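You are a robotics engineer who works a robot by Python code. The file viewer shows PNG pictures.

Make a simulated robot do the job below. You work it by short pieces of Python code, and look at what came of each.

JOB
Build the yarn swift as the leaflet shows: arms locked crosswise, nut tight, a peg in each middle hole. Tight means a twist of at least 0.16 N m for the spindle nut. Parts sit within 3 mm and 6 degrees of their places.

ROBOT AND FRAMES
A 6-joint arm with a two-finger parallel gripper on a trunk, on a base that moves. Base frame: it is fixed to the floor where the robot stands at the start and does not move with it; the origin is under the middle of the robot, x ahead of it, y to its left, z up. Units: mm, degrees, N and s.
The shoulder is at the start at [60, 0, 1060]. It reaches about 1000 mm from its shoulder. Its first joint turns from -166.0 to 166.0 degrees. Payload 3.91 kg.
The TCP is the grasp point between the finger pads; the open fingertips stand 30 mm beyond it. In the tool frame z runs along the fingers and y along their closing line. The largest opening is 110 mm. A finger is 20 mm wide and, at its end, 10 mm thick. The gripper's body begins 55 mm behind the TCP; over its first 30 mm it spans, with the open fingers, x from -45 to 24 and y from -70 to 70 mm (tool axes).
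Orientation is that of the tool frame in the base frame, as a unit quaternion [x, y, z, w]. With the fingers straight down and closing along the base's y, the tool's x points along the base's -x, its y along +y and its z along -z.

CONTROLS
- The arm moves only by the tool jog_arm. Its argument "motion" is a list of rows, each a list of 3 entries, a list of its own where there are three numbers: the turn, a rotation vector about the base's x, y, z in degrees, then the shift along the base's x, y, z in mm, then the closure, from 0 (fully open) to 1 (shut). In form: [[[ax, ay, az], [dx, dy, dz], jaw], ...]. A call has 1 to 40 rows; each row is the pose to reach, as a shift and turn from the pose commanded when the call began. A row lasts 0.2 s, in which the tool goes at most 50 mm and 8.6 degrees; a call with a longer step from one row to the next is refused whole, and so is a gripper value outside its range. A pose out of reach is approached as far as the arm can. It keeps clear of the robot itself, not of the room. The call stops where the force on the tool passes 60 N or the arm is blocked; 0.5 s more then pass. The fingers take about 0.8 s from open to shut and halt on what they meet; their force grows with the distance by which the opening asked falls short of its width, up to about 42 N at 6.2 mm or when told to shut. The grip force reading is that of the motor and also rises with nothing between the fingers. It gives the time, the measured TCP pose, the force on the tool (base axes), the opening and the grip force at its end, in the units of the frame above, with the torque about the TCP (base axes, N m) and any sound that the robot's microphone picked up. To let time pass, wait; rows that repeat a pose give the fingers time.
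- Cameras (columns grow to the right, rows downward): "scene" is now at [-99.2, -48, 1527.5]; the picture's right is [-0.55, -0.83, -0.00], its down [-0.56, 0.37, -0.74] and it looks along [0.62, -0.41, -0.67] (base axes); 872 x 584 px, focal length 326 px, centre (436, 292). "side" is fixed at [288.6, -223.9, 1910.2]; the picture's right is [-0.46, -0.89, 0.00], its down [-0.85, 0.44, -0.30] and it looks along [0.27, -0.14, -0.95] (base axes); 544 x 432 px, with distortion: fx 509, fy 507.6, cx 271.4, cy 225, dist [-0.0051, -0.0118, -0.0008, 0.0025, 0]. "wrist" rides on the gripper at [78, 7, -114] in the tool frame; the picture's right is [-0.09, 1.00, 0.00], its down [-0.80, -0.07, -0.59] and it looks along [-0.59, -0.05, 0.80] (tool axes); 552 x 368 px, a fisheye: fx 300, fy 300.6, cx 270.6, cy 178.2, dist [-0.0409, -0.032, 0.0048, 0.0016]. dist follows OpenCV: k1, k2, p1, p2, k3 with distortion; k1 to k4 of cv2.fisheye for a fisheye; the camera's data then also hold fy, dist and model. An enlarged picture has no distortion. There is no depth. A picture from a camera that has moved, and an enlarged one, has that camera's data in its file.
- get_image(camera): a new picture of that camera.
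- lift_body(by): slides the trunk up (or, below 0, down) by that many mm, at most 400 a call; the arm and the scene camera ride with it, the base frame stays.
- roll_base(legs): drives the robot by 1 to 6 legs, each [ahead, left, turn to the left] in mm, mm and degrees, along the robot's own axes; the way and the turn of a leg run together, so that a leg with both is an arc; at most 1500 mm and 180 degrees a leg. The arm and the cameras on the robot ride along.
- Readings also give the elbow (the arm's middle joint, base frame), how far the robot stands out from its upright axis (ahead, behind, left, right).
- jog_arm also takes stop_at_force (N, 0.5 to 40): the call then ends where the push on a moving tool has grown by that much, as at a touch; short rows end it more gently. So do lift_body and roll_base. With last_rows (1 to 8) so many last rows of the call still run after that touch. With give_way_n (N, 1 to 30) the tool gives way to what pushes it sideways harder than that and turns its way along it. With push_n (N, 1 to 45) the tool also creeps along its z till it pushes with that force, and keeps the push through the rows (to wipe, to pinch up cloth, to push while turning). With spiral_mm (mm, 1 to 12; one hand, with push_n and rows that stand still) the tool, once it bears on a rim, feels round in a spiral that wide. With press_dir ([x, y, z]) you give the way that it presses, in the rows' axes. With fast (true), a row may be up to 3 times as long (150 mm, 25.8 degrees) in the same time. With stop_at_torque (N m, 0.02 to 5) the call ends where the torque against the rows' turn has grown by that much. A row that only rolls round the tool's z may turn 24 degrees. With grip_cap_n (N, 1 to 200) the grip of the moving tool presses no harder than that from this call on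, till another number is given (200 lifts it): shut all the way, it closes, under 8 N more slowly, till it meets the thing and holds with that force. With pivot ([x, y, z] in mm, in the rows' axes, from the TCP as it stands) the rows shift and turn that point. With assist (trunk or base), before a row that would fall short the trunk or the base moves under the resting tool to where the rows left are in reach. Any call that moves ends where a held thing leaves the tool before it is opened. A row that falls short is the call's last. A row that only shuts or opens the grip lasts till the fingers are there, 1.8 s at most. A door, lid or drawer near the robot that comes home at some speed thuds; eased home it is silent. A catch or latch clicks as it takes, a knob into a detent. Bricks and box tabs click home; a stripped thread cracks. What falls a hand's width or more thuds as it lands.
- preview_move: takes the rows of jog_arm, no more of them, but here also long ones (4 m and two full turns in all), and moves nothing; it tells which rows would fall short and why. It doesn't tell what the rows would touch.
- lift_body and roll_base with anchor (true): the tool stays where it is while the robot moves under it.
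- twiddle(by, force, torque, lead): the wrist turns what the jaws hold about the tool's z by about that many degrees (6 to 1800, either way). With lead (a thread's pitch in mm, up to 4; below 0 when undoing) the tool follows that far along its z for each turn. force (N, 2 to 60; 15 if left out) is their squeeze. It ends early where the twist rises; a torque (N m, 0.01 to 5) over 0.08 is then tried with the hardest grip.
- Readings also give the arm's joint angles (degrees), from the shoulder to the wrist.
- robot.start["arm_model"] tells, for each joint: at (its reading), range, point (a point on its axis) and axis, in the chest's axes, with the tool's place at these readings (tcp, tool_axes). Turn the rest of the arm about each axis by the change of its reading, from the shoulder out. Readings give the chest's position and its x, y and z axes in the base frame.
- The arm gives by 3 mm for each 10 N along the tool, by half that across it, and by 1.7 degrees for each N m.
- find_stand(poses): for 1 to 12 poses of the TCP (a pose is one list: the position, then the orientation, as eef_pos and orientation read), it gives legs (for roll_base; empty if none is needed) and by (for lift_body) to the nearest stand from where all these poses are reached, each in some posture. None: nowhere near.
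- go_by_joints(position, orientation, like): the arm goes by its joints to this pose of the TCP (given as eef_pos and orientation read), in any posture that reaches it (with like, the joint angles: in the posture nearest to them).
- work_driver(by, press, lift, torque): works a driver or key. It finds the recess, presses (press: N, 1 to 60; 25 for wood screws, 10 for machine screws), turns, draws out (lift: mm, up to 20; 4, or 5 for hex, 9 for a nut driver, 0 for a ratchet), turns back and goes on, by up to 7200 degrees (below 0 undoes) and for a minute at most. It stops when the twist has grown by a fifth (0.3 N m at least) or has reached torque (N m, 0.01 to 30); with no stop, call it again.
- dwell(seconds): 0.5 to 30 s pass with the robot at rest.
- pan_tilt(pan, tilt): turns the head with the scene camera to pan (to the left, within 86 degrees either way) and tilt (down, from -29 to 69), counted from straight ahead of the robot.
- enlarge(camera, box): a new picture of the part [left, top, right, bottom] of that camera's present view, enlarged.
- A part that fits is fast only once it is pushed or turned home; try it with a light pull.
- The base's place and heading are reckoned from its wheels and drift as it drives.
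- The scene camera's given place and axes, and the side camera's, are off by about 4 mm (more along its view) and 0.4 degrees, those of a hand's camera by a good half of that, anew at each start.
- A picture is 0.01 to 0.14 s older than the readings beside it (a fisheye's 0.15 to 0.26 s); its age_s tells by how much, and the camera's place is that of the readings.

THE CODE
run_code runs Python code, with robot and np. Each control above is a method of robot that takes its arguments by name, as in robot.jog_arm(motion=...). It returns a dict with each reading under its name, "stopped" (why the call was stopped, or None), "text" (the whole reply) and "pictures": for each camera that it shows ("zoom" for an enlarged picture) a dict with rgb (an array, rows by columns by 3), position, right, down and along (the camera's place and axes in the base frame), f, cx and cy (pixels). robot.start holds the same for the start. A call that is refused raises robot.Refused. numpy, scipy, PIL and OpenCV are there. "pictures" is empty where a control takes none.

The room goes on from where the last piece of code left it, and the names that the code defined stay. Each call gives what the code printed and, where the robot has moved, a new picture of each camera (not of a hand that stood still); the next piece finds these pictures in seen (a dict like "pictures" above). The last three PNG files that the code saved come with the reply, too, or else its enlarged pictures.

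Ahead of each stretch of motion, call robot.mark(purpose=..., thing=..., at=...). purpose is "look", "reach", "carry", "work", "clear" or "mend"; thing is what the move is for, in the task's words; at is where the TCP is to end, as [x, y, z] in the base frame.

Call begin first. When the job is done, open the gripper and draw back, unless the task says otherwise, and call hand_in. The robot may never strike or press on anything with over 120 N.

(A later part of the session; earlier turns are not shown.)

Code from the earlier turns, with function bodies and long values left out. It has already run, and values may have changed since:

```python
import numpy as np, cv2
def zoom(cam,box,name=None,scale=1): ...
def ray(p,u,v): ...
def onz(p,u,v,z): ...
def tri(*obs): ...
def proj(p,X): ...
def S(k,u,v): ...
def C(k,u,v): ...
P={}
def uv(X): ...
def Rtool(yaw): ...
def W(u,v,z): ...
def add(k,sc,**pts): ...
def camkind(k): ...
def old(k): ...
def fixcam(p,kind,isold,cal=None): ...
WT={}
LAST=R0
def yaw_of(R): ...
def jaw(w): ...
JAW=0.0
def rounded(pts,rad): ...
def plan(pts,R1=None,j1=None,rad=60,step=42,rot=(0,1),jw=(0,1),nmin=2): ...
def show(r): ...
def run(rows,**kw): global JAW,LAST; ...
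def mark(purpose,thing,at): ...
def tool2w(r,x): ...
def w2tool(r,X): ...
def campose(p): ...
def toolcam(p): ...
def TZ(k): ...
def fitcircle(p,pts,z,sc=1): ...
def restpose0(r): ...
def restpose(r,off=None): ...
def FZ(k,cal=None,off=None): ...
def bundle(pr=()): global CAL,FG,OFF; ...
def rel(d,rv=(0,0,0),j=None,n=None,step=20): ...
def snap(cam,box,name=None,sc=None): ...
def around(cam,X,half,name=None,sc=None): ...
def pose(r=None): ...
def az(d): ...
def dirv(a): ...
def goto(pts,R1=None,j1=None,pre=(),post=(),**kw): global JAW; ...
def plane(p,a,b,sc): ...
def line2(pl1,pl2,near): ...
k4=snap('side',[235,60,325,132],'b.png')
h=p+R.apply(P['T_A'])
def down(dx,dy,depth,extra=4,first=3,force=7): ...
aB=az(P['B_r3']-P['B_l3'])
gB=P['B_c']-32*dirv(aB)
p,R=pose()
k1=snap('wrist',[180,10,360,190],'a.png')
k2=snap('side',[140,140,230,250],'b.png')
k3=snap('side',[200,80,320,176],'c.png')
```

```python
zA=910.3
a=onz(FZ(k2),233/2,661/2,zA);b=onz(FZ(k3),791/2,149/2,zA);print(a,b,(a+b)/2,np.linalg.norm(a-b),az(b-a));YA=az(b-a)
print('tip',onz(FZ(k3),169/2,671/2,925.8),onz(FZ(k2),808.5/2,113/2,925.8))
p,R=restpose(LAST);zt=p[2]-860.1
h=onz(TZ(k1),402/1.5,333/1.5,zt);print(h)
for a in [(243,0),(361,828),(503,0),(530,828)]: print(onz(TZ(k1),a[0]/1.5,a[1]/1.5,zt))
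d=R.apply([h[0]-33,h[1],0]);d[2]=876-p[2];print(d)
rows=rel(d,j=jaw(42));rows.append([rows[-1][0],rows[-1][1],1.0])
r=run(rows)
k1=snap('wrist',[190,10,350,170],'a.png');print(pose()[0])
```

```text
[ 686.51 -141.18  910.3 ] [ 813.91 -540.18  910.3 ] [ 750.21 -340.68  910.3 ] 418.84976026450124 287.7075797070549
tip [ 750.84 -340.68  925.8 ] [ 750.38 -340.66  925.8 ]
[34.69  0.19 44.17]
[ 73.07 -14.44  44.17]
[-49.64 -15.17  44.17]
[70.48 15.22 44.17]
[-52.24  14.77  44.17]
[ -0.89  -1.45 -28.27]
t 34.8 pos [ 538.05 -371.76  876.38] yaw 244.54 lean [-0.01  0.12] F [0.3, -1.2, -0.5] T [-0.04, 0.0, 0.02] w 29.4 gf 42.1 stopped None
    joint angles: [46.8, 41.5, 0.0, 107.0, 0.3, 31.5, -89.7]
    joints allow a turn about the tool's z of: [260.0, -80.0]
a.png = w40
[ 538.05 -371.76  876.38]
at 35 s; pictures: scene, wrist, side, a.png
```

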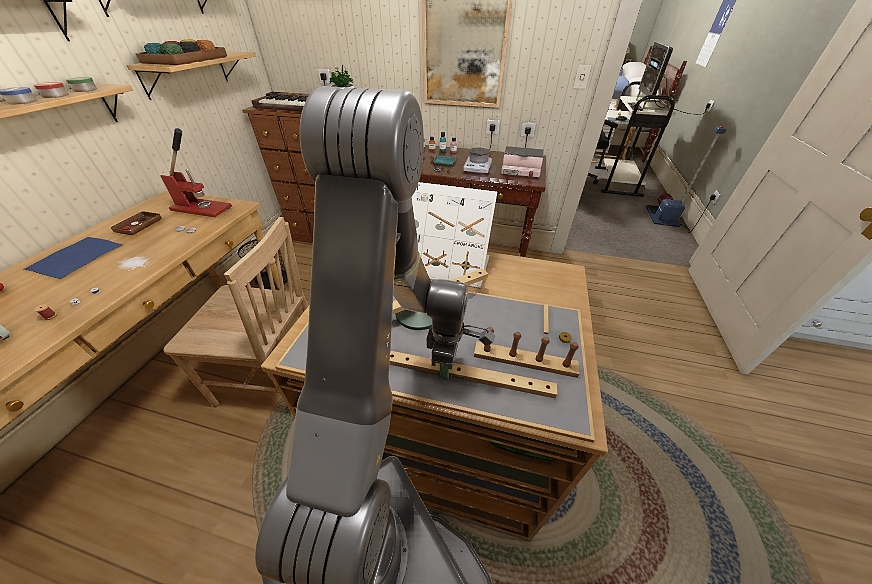

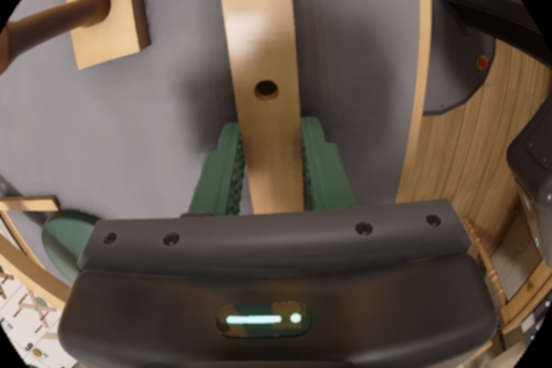

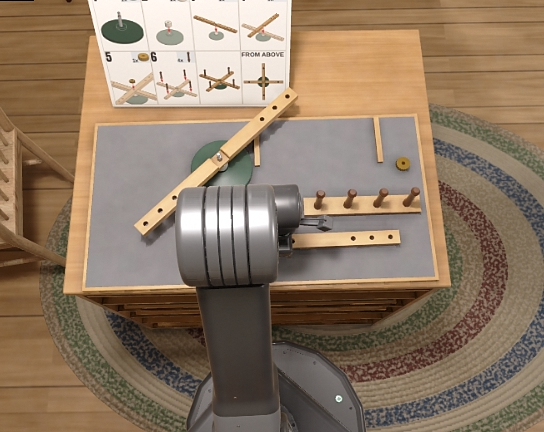

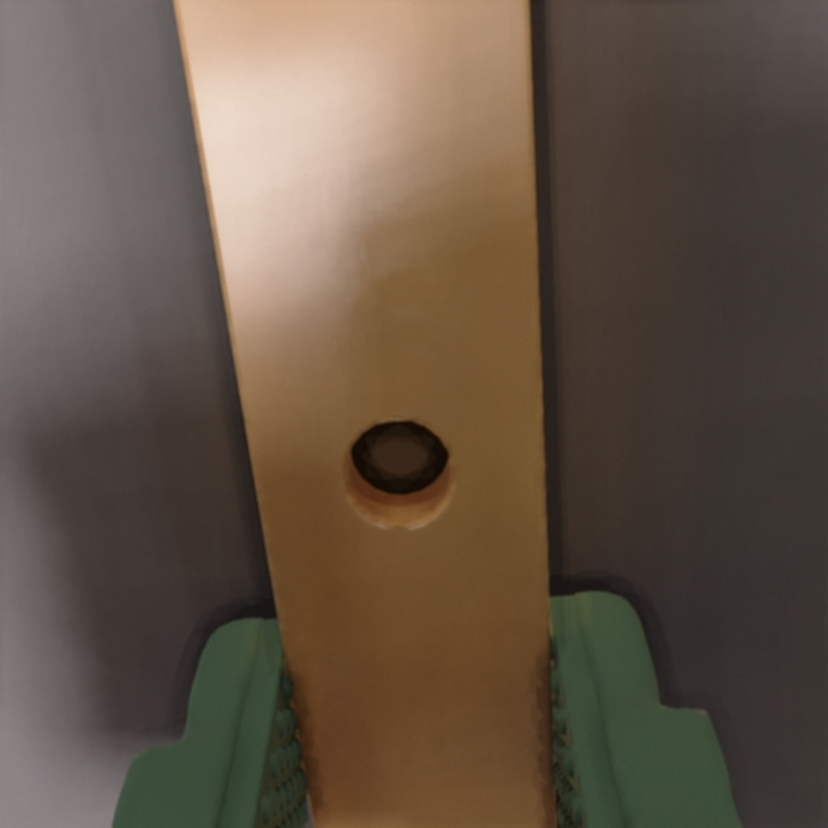

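```python
p,R=pose();zt=p[2]-860.1
hB=onz(TZ(k1),399.5/1.5,474/1.5,zt);print('hole in tool',hB)
e=[onz(TZ(k1),a[0]/1.5,a[1]/1.5,zt) for a in [(173,0),(279,620),(530,0),(549,595)]];print(e)
t=P['sp_top'];R1=Rtool(YA-90)
tg=t-R1.apply([hB[0],hB[1],0]);zh=t[2]+6+hB[2]+9
mark('carry','upper arm',[tg[0],tg[1],910.3+hB[2]])
goto([[p[0],p[1],1005],[tg[0],tg[1],1005],[tg[0],tg[1],zh]],R1,1.0,rad=[35,30],rot=(0.28,0.85),step=36)
k1=snap('wrist',[160,0,380,180],'a.png');k2=around('scene',P['sp_top'],35,'b.png');k3=snap('wrist',[241,63,291,113],'c.png');print(pose()[0],tg,zh)
```

```text
hole in tool [31.41  0.09 16.28]
[array([ 73.54, -15.02,  16.28]), array([ 16.22, -14.72,  16.28]), array([70.92, 14.89, 16.28]), array([16.62, 15.03, 16.28])]
t 38.2 pos [ 781.21 -330.39  956.37] yaw 197.94 lean [ 0.06 -0.19] F [-0.1, -0.2, -1.5] T [0.07, -0.05, -0.01] w 29.4 gf 41.9 stopped None
    joint angles: [33.4, 50.2, 0.0, 67.2, -0.2, 62.3, -29.2]
    joints allow a turn about the tool's z of: [200.0, -140.0]
a.png = w41
b.png = d42
c.png = w43
[ 781.21 -330.39  956.37] [ 780.61 -331.13  925.77] 957.047653678013
at 38 s; pictures: scene, wrist, side, a.png, b.png, c.png
```

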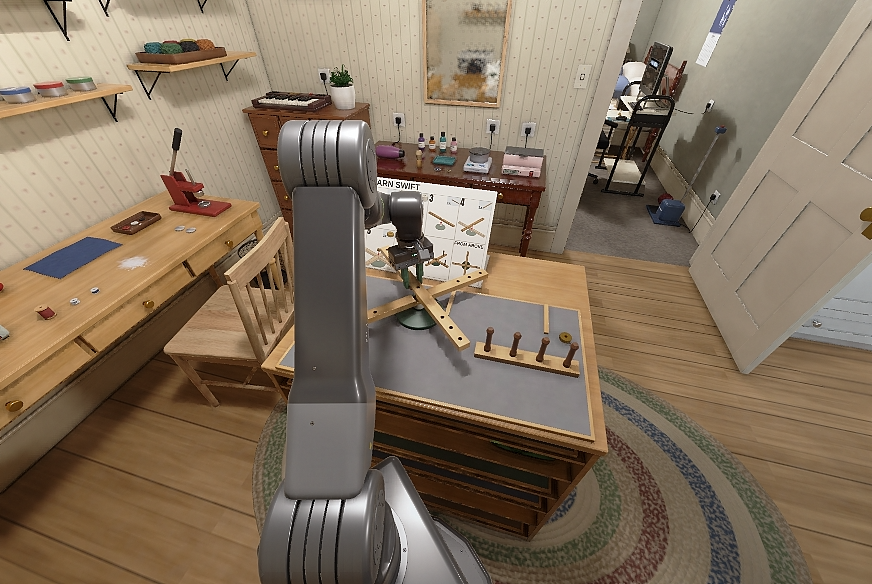

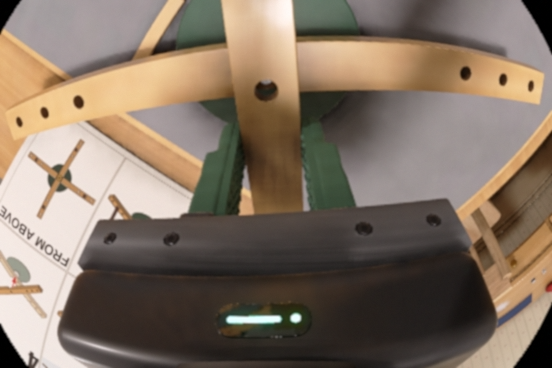

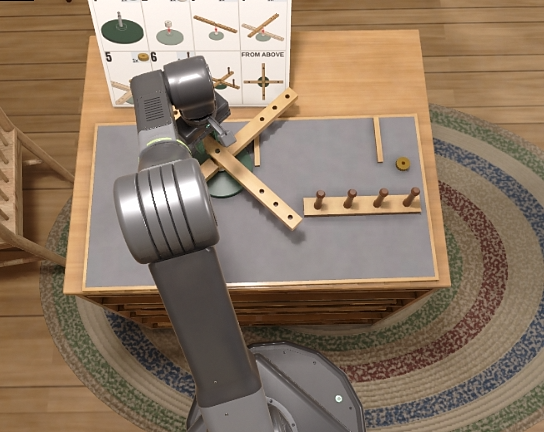

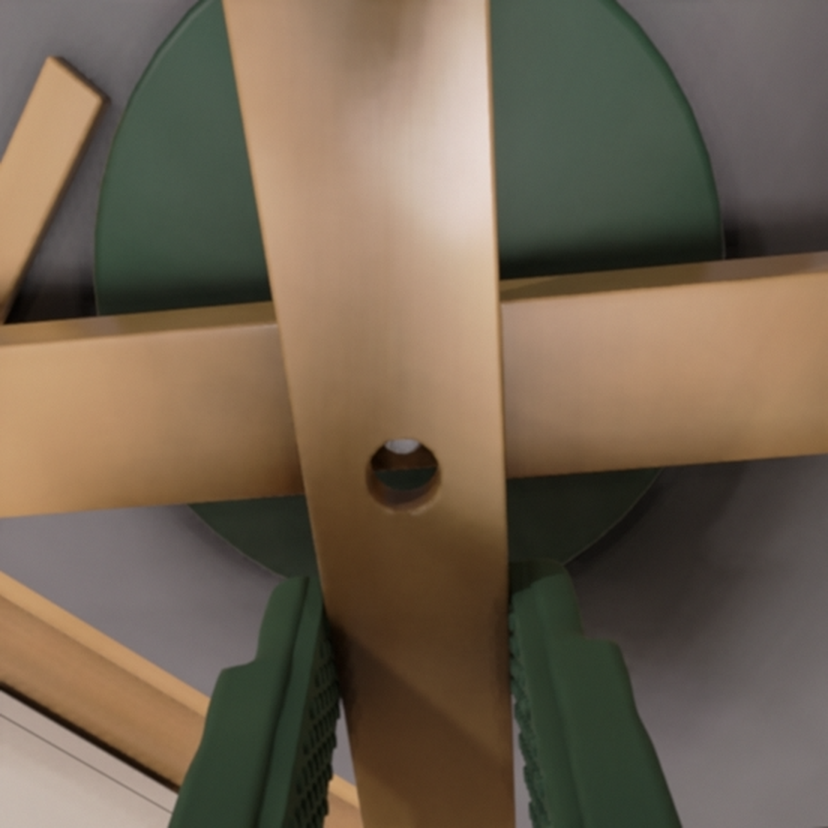

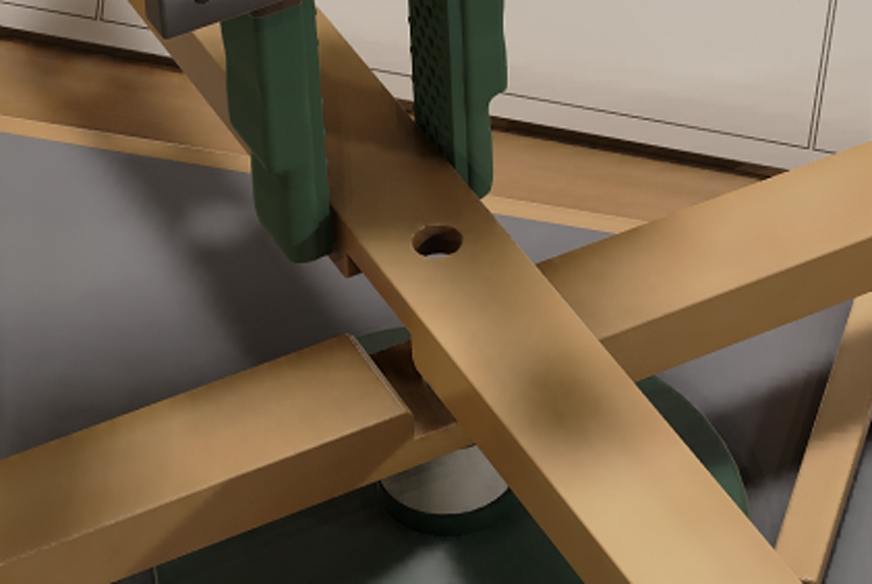

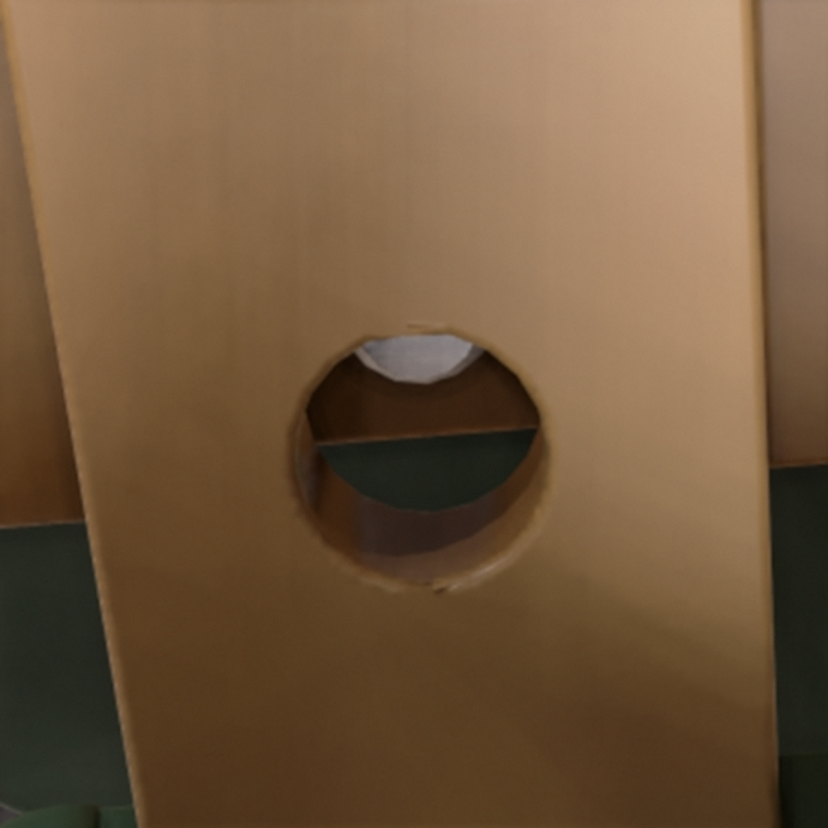

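```python
add(k3,1.5,T_B=(422,459),sp_top=(419,327));add(k2,1,T_B=(437.5,241));WT[k3]=0.12
bundle(['sp_top','T_B'])
p,R=restpose(LAST);h=p+R.apply(P['T_B']);print('hole',h,'tip-hole',P['sp_top']-h)
print(onz(TZ(k3),422/1.5,459/1.5,16.3),onz(TZ(k3),419/1.5,327/1.5,p[2]-925.8))
zt=p[2]-910.3
E=[onz(TZ(k1),a[0]/1.5,a[1]/1.5,zt) for a in [(0,345),(828,274),(0,517),(828,453)]];print(E,az(E[1]-E[0]),az(E[3]-E[2]))
E=[onz(TZ(k1),a[0]/1.5,a[1]/1.5,16.3) for a in [(222,0),(361,828),(490,0),(514,828)]];print(E,az(E[0]-E[1]),az(E[2]-E[3]))
```

```text
{'side': array([-0.72,  3.29,  2.77, -0.2 ,  0.03, -0.06]), 'scene': array([-2.4 , -0.  ,  4.25,  0.26,  0.1 , -0.03]), 'wrist': array([-1.28, -0.15, -1.47, -0.15,  0.  , -0.13]), 'odo': array([ 0.69, -0.42, -0.23])} [ 9.54  0.92 29.98]
{0.0: array([-0.02, -0.57,  0.08, -0.04,  0.  ,  0.01]), 2.0: array([-0.32,  1.  ,  0.54,  0.06,  0.04,  0.05]), 5.6: array([-0.13,  0.51, -0.21, -0.02,  0.01, -0.02]), 7.9: array([ 0.23, -0.7 ,  0.02, -0.  , -0.  , -0.  ]), 10.9: array([-0.59, -0.29,  0.19,  0.01, -0.01, -0.04]), 11.9: array([ 0.1 , -0.12, -0.53, -0.  , -0.02,  0.  ]), 20.8: array([ 0.29, -0.45, -0.03, -0.  , -0.  ,  0.  ]), 26.7: array([-0.04,  0.48,  0.03,  0.01, -0.  , -0.  ]), 38.2: array([ 0.31, -0.02,  0.02,  0.01, -0.  ,  0.  ])}
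c1 0.38; c2 0.16; c3 0.09; c4 0.1; c5 0.29; d1 0.15; d2 0.59; d22 0.27; d28 0.13; d32 0.27; d4 0.13; d42 0.29; d5 0.09; d6 0.33; d8 0.3; d9 0.24; s1 0.18; s2 0.29; s3 0.08; s4 0.22; s5 0.06; s6 0.1; w0 0.63; w1 0.19; w10 0.16; w2 0.11; w21 0.05; w27 0.02; w3 0.67; w33 0.08; w4 0.44; w43 0.07; w5 0.34; w7 0.17; w8 0.08; w9 0.07; 
worst [('peg4', 'c1', [0.6, 0.0]), ('Fmm', 'd2', [-0.2, -0.9])]
sp_top [ 750.58 -340.63  925.77] [-18.56 824.05 925.77]
T_B [31.78  0.01 15.71] [-13.79  28.63  15.71]
hole [ 751.3  -340.23  940.68] tip-hole [ -0.72  -0.4  -14.9 ]
[31.52  0.05 16.3 ] [32.64 -0.15 30.59]
[array([ 48.8 , -66.54,  46.09]), array([47.6 , 69.51, 46.09]), array([ 19.45, -77.48,  46.09]), array([18.23, 74.83, 46.09])] 90.5037296664186 90.45805117661729
[array([ 87.49, -15.11,  16.3 ]), array([-37.43, -14.95,  16.3 ]), array([84.86, 14.87, 16.3 ]), array([-40.02,  14.74,  16.3 ])] 359.9253481909275 0.061377599579966365
at 38 s; pictures: none, as the robot has not moved
```

```python
def down(dx,dy,depth,extra=4,first=3,force=7,rv=(0,0,0)):
    zs=[first]+list(np.arange(first+5,depth-3,5))+list(np.arange(depth-2,depth+extra+0.1,2))
    return run([[[float(x) for x in rv],[float(dx),float(dy),-float(z)],JAW] for z in zs],stop_at_force=force)
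down(-0.85,-0.55,30,force=8,rv=(0,0,-0.4))
k1=snap('wrist',[160,0,380,180],'a.png');k2=around('scene',P['sp_top'],35,'b.png');print(pose()[0])
```

```text
t 40.9 pos [ 780.2  -332.19  926.44] yaw 197.45 lean [-0.03 -0.08] F [1.0, -0.3, 0.6] T [0.04, 0.0, -0.01] w 29.4 gf 42.4 stopped stopped in row 9: the force on the tool changed by as much as was asked; the commanded pose now lies on the row's line, as far along as the tool got
    joint angles: [33.5, 52.8, 0.0, 68.1, -0.1, 59.0, -28.9]
    joints allow a turn about the tool's z of: [200.0, -140.0]
    stopped in row 9: the force on the tool changed by as much as was asked; the commanded pose now lies on the row's line, as far along as the tool got
a.png = w44
b.png = d45
[ 780.2  -332.19  926.44]
at 41 s; pictures: scene, wrist, side, a.png, b.png
```

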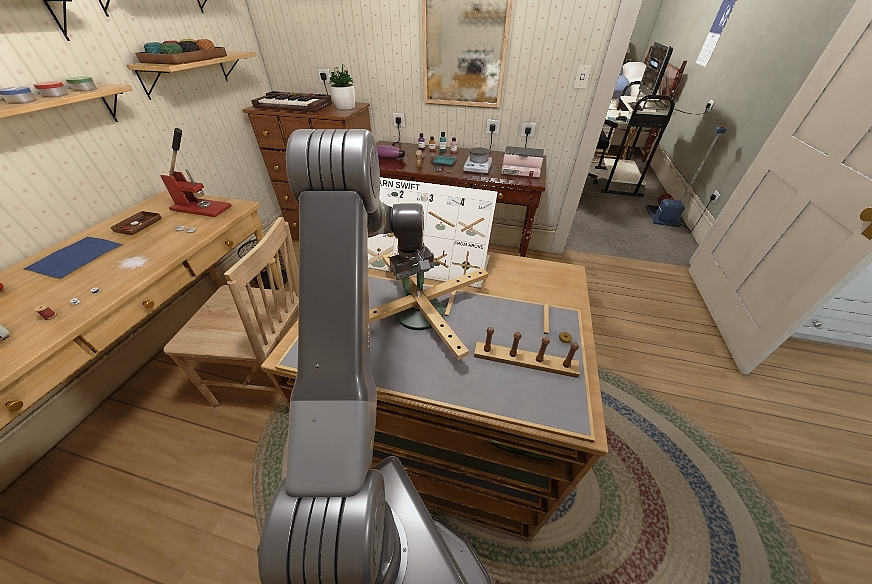

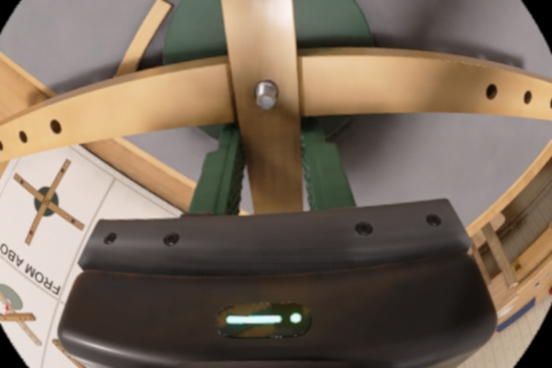

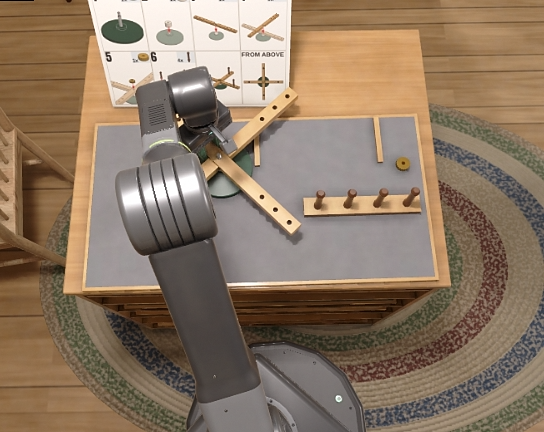

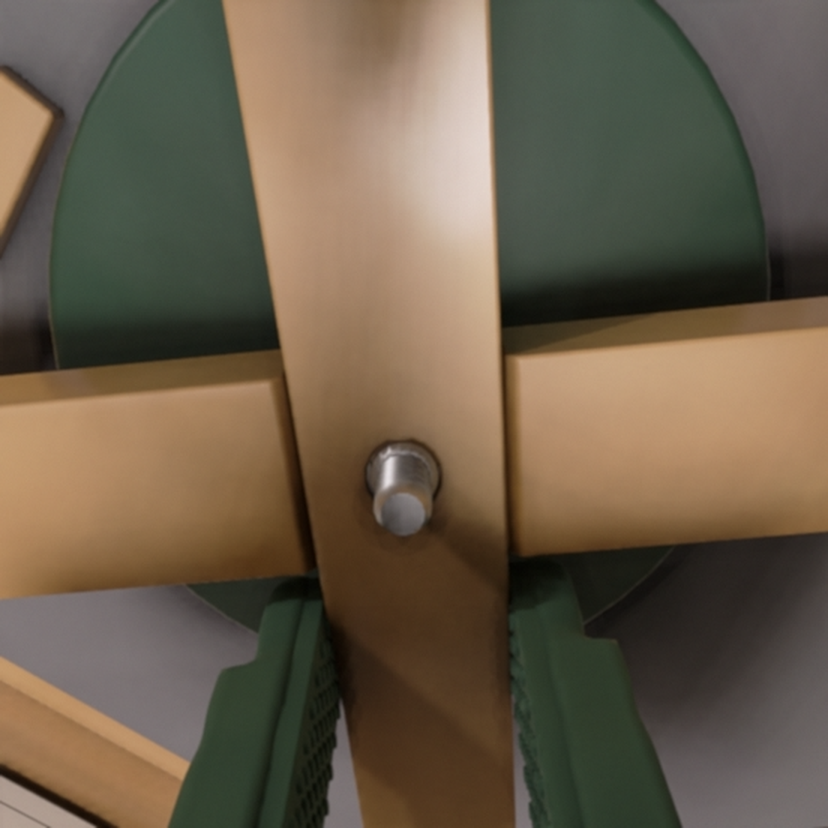

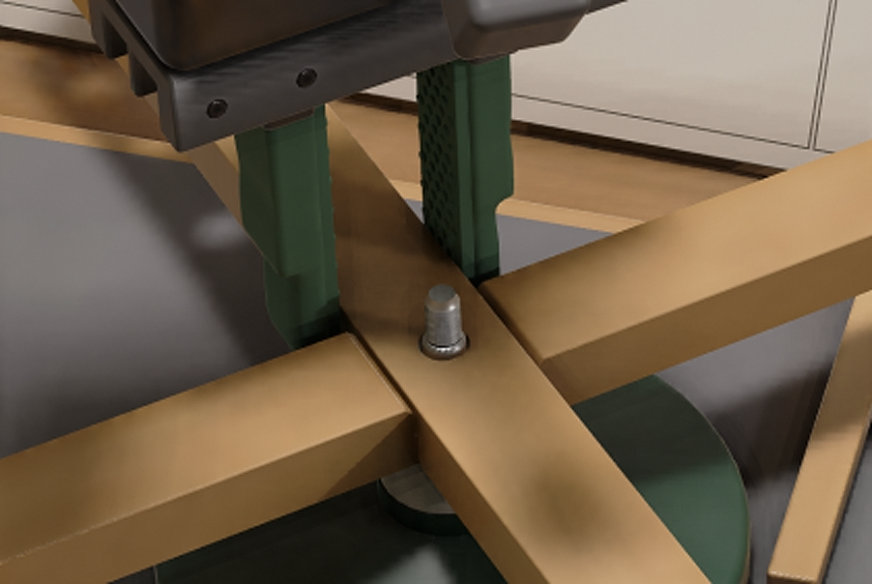

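```python
n=P['nut'];p,R=pose()
mark('clear','upper arm',[p[0],p[1],985])
run([[[0,0,0],[0,0,0],jaw(48)]])
mark('reach','nut',[n[0],n[1],875])
goto([[p[0],p[1],995],[n[0],n[1],995],[n[0],n[1],902]],Rtool(197),jaw(48),rad=[40,80])
k1=snap('wrist',[210,60,330,180],'a.png');k2=around('scene',n,35,'b.png');k3=snap('side',[125,75,315,245],'c.png')
```

```text
t 41.6 pos [ 781.37 -331.32  925.85] yaw 197.49 lean [ 0.01 -0.04] F [-0.6, 0.6, 0.3] T [-0.02, -0.02, 0.01] w 47.7 gf 0.2 stopped None
    mean force: [0.27, 0.02, 0.73]
    joint angles: [33.5, 52.7, 0.0, 68.2, -0.1, 59.0, -28.9]
    joints allow a turn about the tool's z of: [200.0, -140.0]
t 45.2 pos [ 569.91 -708.15  903.06] yaw 196.88 lean [-0.   -0.35] F [-0.6, 0.5, 0.9] T [0.0, 0.0, 0.03] w 47.7 gf 0.0 stopped None
    joint angles: [73.5, 61.8, 0.0, 53.4, -0.3, 64.5, -68.4]
    joints allow a turn about the tool's z of: [240.0, -100.0]
a.png = w46
b.png = d47
c.png = s48
at 45 s; pictures: scene, wrist, side, a.png, b.png, c.png
```

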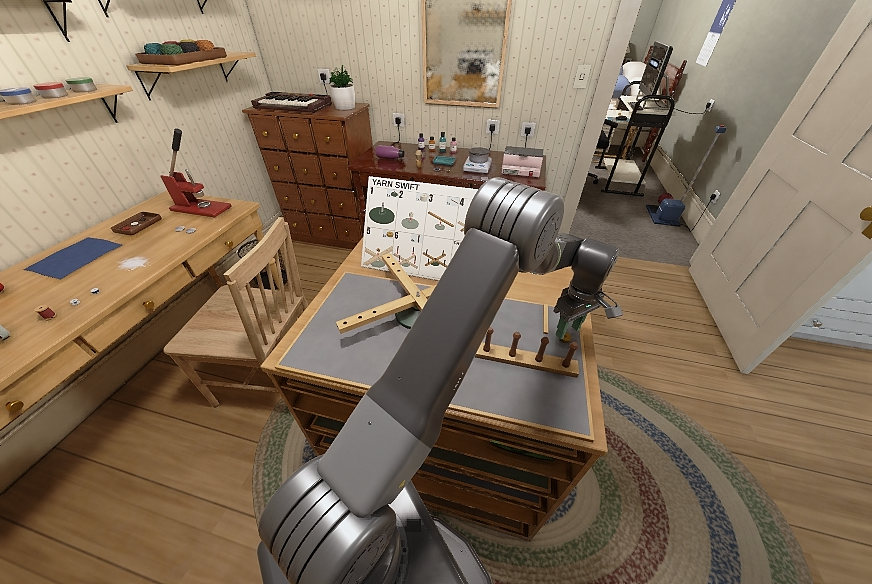

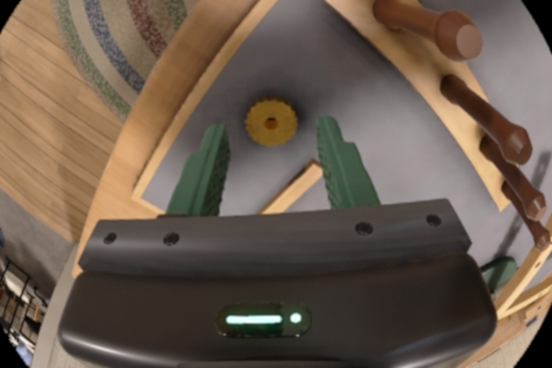

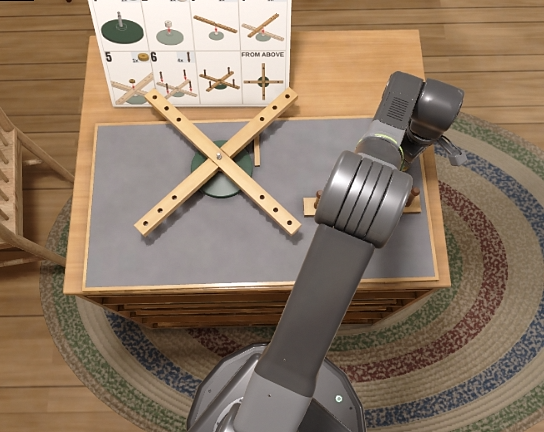

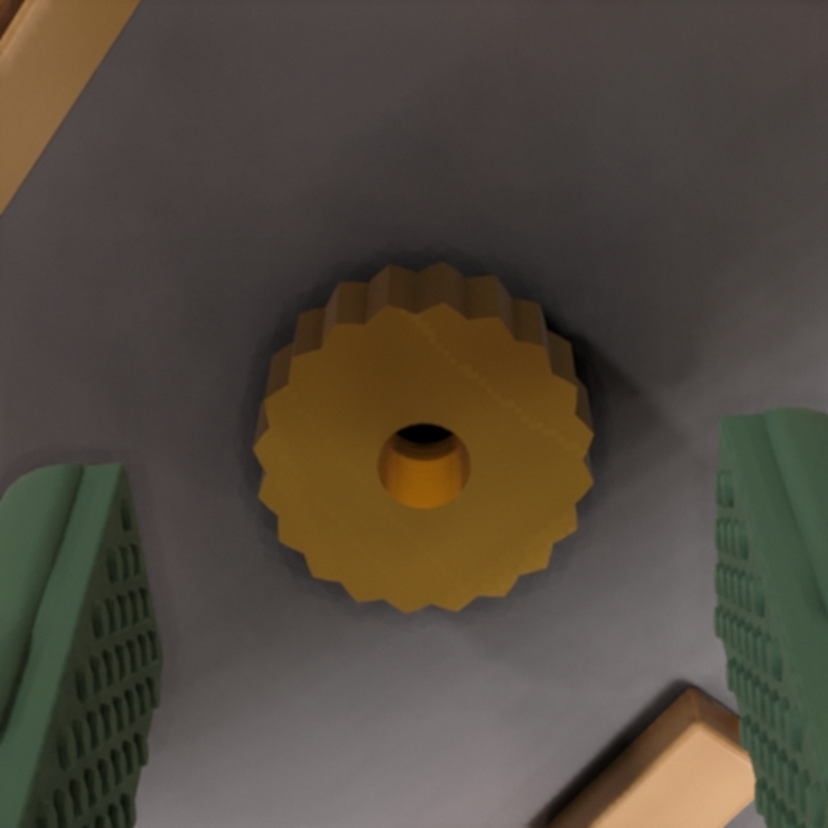

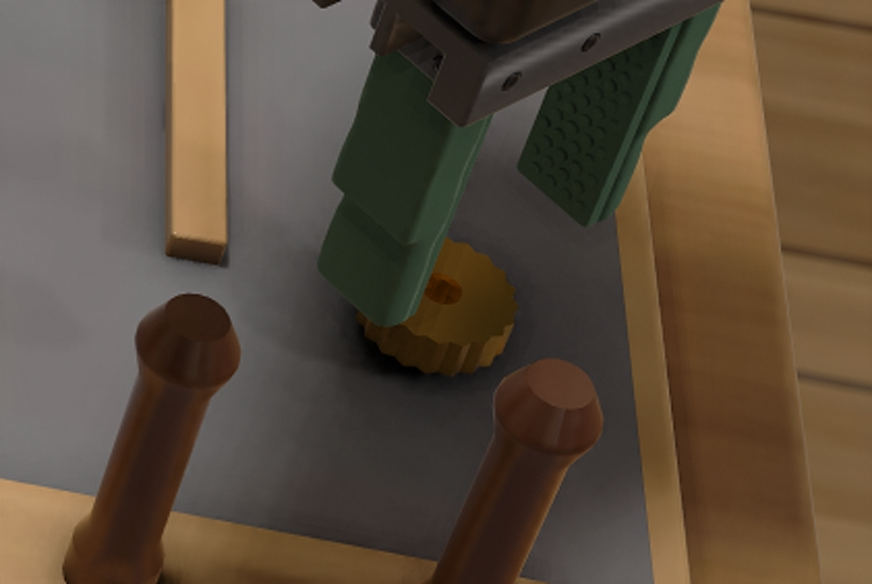

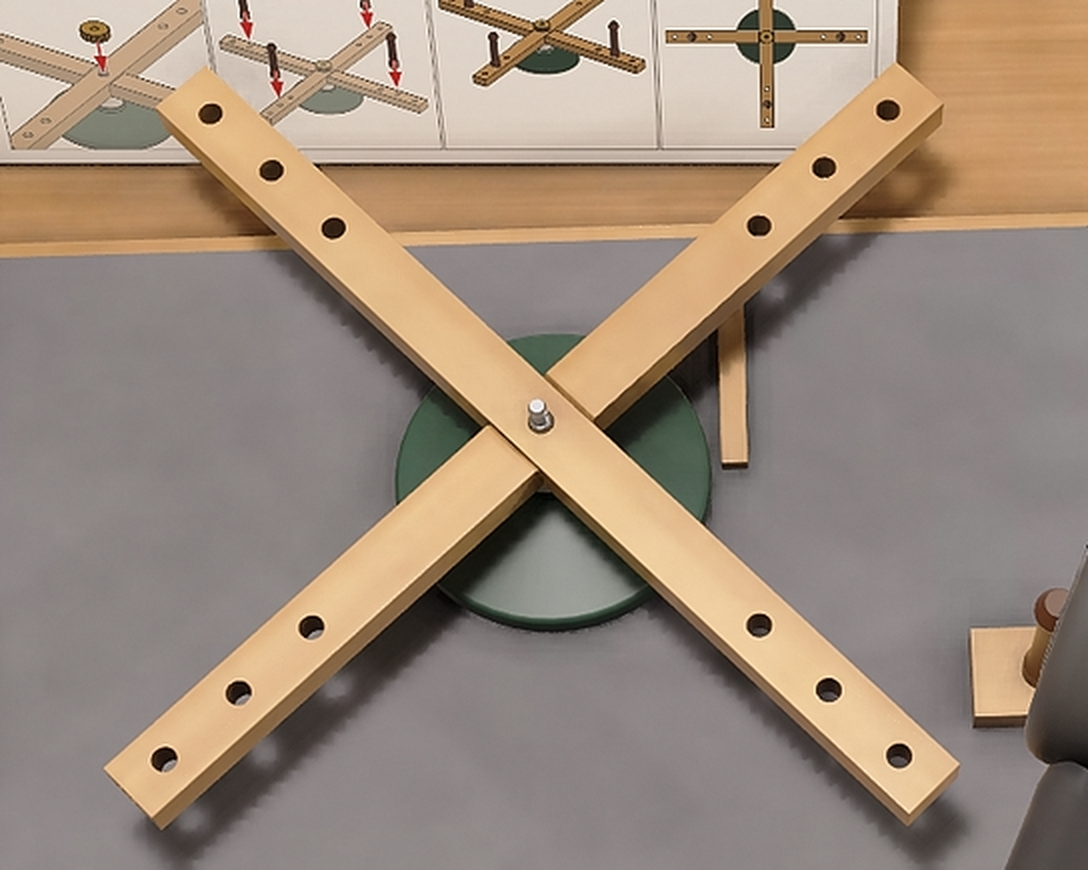

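```python
add(k1,1.5,nut=(424,466),Fpm=(122,463),Fpp=(721,417));add(k2,1,nut=(442,289),peg3=(198,317),peg4=(563,384),Fpm=(586,225),Fmm=(518,167));WT[k1]=0.12
bundle(['sp_top','nut','peg1','peg2','peg3','peg4'])
p,R=restpose(LAST);print(p,R.inv().apply(P['nut']-p),P['nut']-p)
zt=p[2]-P['nut'][2]
print(fitcircle(TZ(k1),[(378,466),(470,466),(424,423),(424,509)],zt,1.5))
print(fitcircle(TZ(k1),[(254,449),(594,435),(388,306),(444,303),(408,613),(457,611),(258,496),(594,482)],zt,1.5))
# height of the knurled side
a=onz(TZ(k1),444/1.5,303/1.5,zt)
for h in (9,10,11,12,13): print(h,proj(TZ(k1),a+[0,0,h])*1.5)
```

```text
{'side': array([-0.73,  3.27,  2.22, -0.19,  0.02, -0.08]), 'scene': array([-2.21,  0.19,  3.9 ,  0.28,  0.09, -0.04]), 'wrist': array([-1.3 , -0.15, -1.5 , -0.15,  0.01, -0.15]), 'odo': array([ 0.53, -0.44, -0.23])} [ 9.57  0.93 29.98]
{0.0: array([-0.04, -0.58,  0.07, -0.04,  0.  ,  0.  ]), 2.0: array([-0.38,  0.98,  0.55,  0.06,  0.04,  0.05]), 5.6: array([-0.02,  0.35, -0.27, -0.02,  0.01, -0.02]), 7.9: array([ 0.28, -0.86,  0.02, -0.  , -0.  , -0.  ]), 10.9: array([-0.54, -0.28,  0.19,  0.01, -0.01, -0.04]), 11.9: array([ 0.16, -0.12, -0.54, -0.  , -0.02,  0.  ]), 20.8: array([ 0.21, -0.62, -0.05, -0.01, -0.  ,  0.  ]), 26.7: array([ 0.04,  0.46,  0.02,  0.01, -0.  ,  0.  ]), 38.2: array([ 0.37, -0.01,  0.03,  0.01, -0.  ,  0.  ]), 45.2: array([-0.22,  0.46,  0.07,  0.  ,  0.  ,  0.  ])}
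c1 0.45; c2 0.16; c3 0.09; c4 0.11; c5 0.31; d1 0.13; d2 0.59; d22 0.27; d28 0.13; d32 0.28; d4 0.13; d42 0.29; d47 0.25; d5 0.1; d6 0.33; d8 0.3; d9 0.24; s1 0.16; s2 0.3; s3 0.08; s4 0.23; s5 0.05; s6 0.1; w0 0.63; w1 0.18; w10 0.16; w2 0.12; w21 0.05; w27 0.02; w3 0.66; w33 0.08; w4 0.44; w43 0.08; w46 0.16; w5 0.34; w7 0.21; w8 0.08; w9 0.07; 
worst [('peg4', 'c1', [0.8, 0.0]), ('Fmm', 'd2', [-0.2, -0.9])]
sp_top [ 750.68 -340.63  925.7 ] [-18.6  824.14 925.7 ]
nut [ 571.19 -708.01  855.23] [390.27 821.72 855.23]
peg1 [ 569.51 -486.    938.83] [190.95 723.93 938.83]
peg2 [ 541.49 -544.63  938.27] [255.93 724.11 938.27]
peg3 [ 513.49 -603.12  938.22] [320.77 724.24 938.22]
peg4 [ 485.08 -661.68  938.19] [385.87 724.04 938.19]
[ 569.69 -707.69  903.13] [-1.44 -0.46 47.91] [  1.5   -0.32 -47.91]
(array([-1.51, -0.48]), np.float64(8.7065070228633), np.float64(0.0565003088828188))
(array([-1.48, -0.42]), np.float64(31.91019860502464), np.float64(0.03125737197708997))
9 [443.01 265.64]
10 [442.9  261.67]
11 [442.8  257.75]
12 [442.7  253.85]
13 [442.59 249.99]
at 45 s; pictures: none, as the robot has not moved
```

```python
run(rel([2.0,0.1,-27.3],rv=(0.3,0,0),j=jaw(42)))
k1=snap('wrist',[210,80,330,200],'a.png');k2=around('scene',n,35,'b.png');print(pose()[0])
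```

```text
t 46.2 pos [ 571.09 -708.77  875.34] yaw 197.03 lean [0.05 0.24] F [-0.6, -0.3, 1.1] T [-0.01, 0.0, 0.01] w 41.4 gf 0.0 stopped None
    joint angles: [73.5, 64.3, 0.0, 53.0, 0.1, 62.7, -68.6]
    joints allow a turn about the tool's z of: [240.0, -100.0]
a.png = w49
b.png = d50
[ 571.09 -708.77  875.34]
at 46 s; pictures: scene, wrist, side, a.png, b.png
```

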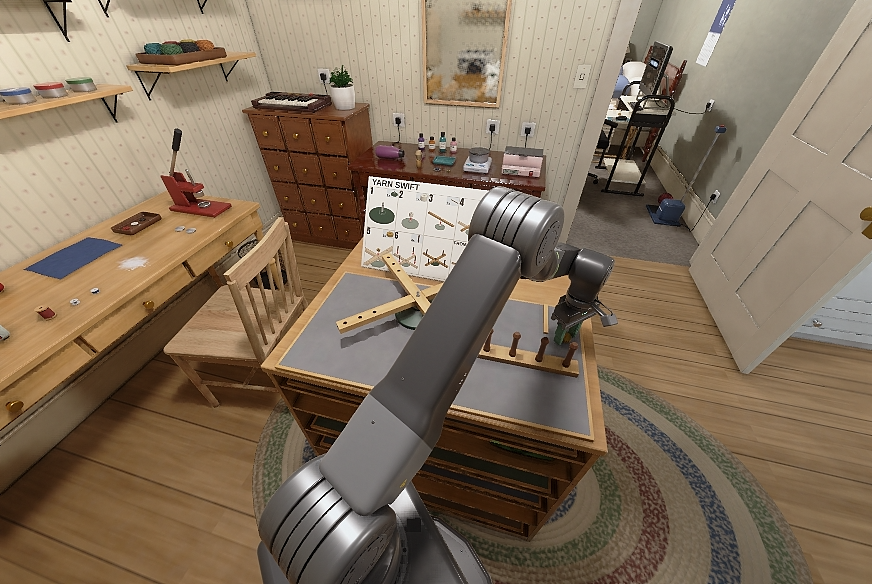

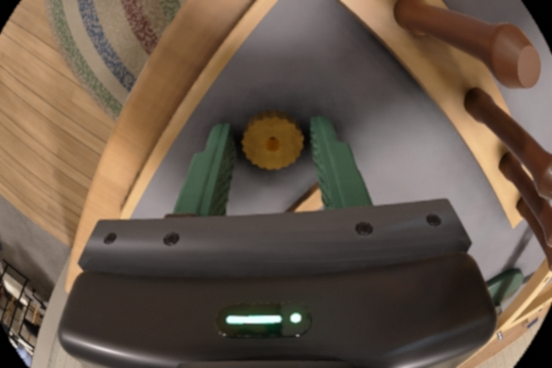

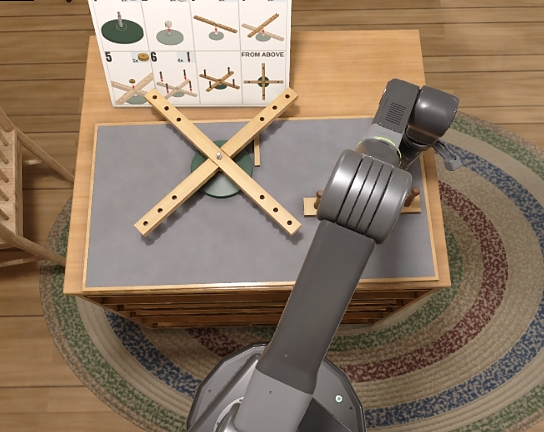

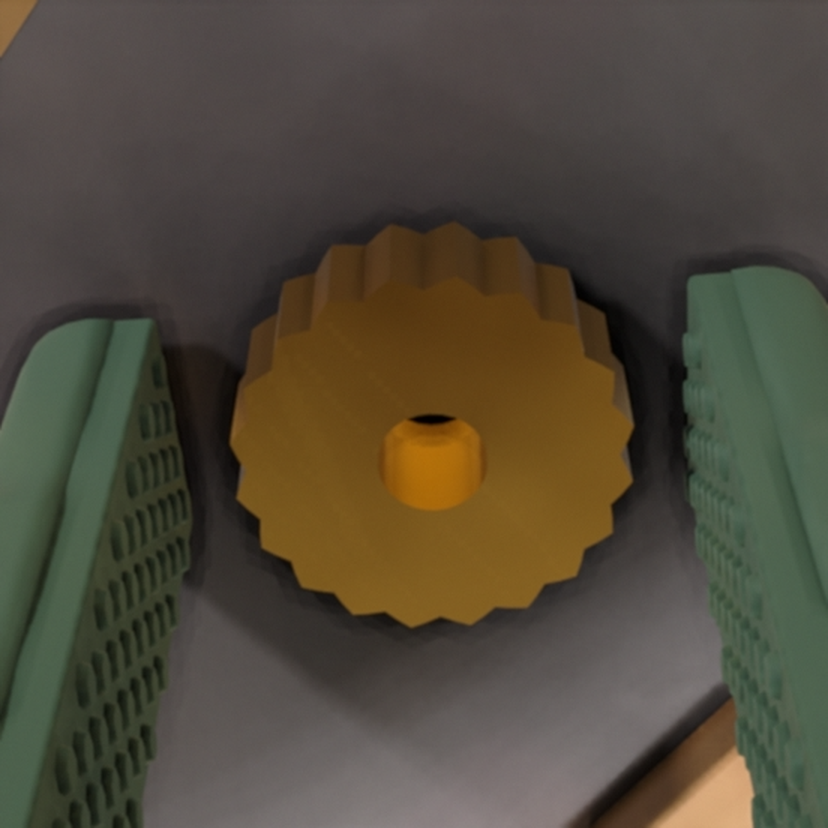

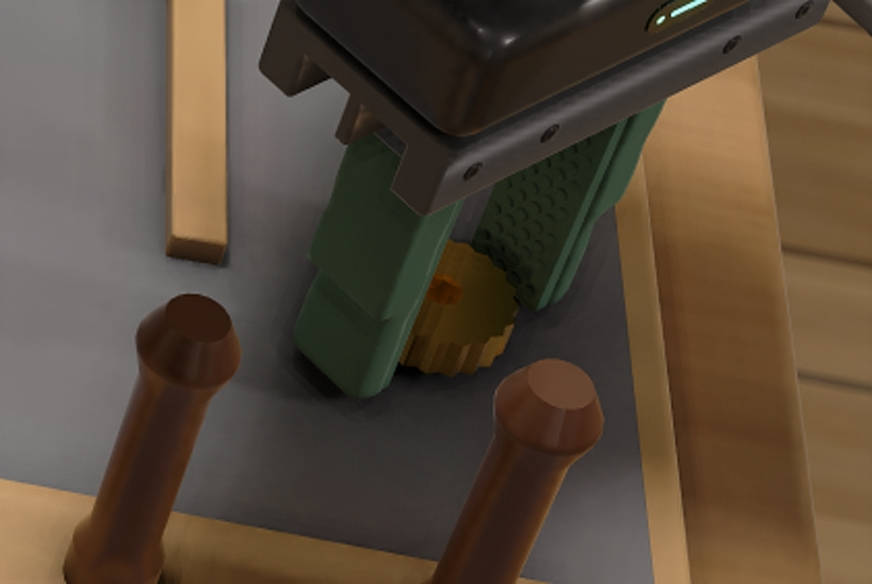

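```python
for zt in (19.5,20,20.5,21): print(zt,fitcircle(TZ(k1),[(230,446),(634,425),(387,288),(455,279),(412,628),(470,625),(236,497),(633,481)],zt,1.5),onz(TZ(k1),432.5/1.5,462/1.5,zt))
add(k1,1.5,nut=(432.5,462),Fpm=(153,319),Fpp=(688,277));add(k2,1,Fpm=(538,308),nut=(442,289));WT[k1]=0.12
bundle(['nut']);p,R=restpose(LAST);print(p,R.inv().apply(P['nut']-p))
```

```text
19.5 (array([0.24, 0.37]), np.float64(31.91443410824235), np.float64(0.15646664847260996)) [ 0.52  0.34 19.5 ]
20 (array([-0.05,  0.35]), np.float64(32.03314767421316), np.float64(0.15704866455137698)) [ 0.23  0.32 20.  ]
20.5 (array([-0.34,  0.32]), np.float64(32.15186124018394), np.float64(0.15763068063014227)) [-0.06  0.3  20.5 ]
21 (array([-0.64,  0.3 ]), np.float64(32.27057480615474), np.float64(0.15821269670890695)) [-0.35  0.28 21.  ]
{'side': array([-0.79,  3.14,  2.09, -0.19,  0.02, -0.08]), 'scene': array([-2.19,  0.14,  3.76,  0.27,  0.09, -0.03]), 'wrist': array([-1.31, -0.17, -1.46, -0.16,  0.01, -0.15]), 'odo': array([ 0.44, -0.38, -0.23])} [ 9.58  0.93 29.98]
{0.0: array([-0.05, -0.56,  0.07, -0.03,  0.  ,  0.  ]), 2.0: array([-0.39,  0.99,  0.56,  0.07,  0.04,  0.05]), 5.6: array([-0.04,  0.31, -0.37, -0.02,  0.01, -0.02]), 7.9: array([ 0.23, -0.91, -0.  , -0.  , -0.  , -0.  ]), 10.9: array([-0.52, -0.27,  0.18,  0.02, -0.01, -0.04]), 11.9: array([ 0.17, -0.1 , -0.57, -0.  , -0.02,  0.  ]), 20.8: array([ 0.17, -0.63, -0.06, -0.01, -0.  ,  0.  ]), 26.7: array([ 0.09,  0.45,  0.02,  0.01, -0.  ,  0.  ]), 38.2: array([ 0.38,  0.01,  0.03,  0.01, -0.  ,  0.  ]), 45.2: array([-0.21,  0.31, -0.15,  0.  ,  0.  ,  0.  ]), 46.2: array([ 0.02,  0.16,  0.38, -0.  , -0.  ,  0.  ])}
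c1 0.45; c2 0.16; c3 0.09; c4 0.11; c5 0.31; d1 0.13; d2 0.59; d22 0.27; d28 0.13; d32 0.28; d4 0.14; d42 0.3; d47 0.25; d5 0.1; d50 0.23; d6 0.33; d8 0.3; d9 0.24; s1 0.17; s2 0.3; s3 0.08; s4 0.23; s5 0.05; s6 0.1; w0 0.63; w1 0.19; w10 0.16; w2 0.12; w21 0.05; w27 0.02; w3 0.65; w33 0.08; w4 0.43; w43 0.08; w46 0.16; w49 0.1; w5 0.34; w7 0.21; w8 0.08; w9 0.07; 
worst [('peg4', 'c1', [0.8, 0.0]), ('Fmm', 'd2', [-0.2, -0.9])]
nut [ 571.25 -708.17  854.92] [390.39 821.84 854.92]
[ 571.12 -708.6   875.72] [-0.21  0.3  20.81]
at 46 s; pictures: none, as the robot has not moved
```

```python
r=run([[[0,0,0],[0,0,0],1.0]])
assert 27<r['gripper_width']<34
t=P['sp_top'];p,R=pose()
mark('carry','nut',[t[0],t[1],957])
goto([[p[0],p[1],995],[t[0],t[1],995],[t[0],t[1],964]],Rtool(197.5),1.0,rad=[70,35])
k1=snap('wrist',[190,50,350,210],'a.png');k2=around('scene',P['sp_top'],30,'b.png');print(pose()[0])
```

```text
t 47.2 pos [ 570.86 -708.99  875.37] yaw 196.96 lean [-0.05  0.35] F [0.7, -0.3, 0.9] T [0.01, -0.02, 0.01] w 27.9 gf 42.2 stopped None
    mean force: [-0.09, 0.14, 0.1]
    joint angles: [73.5, 64.3, 0.0, 52.8, 0.2, 63.0, -68.6]
    joints allow a turn about the tool's z of: [240.0, -100.0]
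t 51.2 pos [ 752.88 -338.57  964.41] yaw 197.52 lean [-0.11 -0.07] F [0.4, -0.2, -0.4] T [-0.02, -0.01, 0.0] w 27.9 gf 42.0 stopped None
    joint angles: [34.8, 47.1, 0.0, 71.9, -0.1, 61.0, -30.2]
    joints allow a turn about the tool's z of: [200.0, -140.0]
a.png = w51
b.png = d52
[ 752.88 -338.57  964.41]
at 51 s; pictures: scene, wrist, side, a.png, b.png
```

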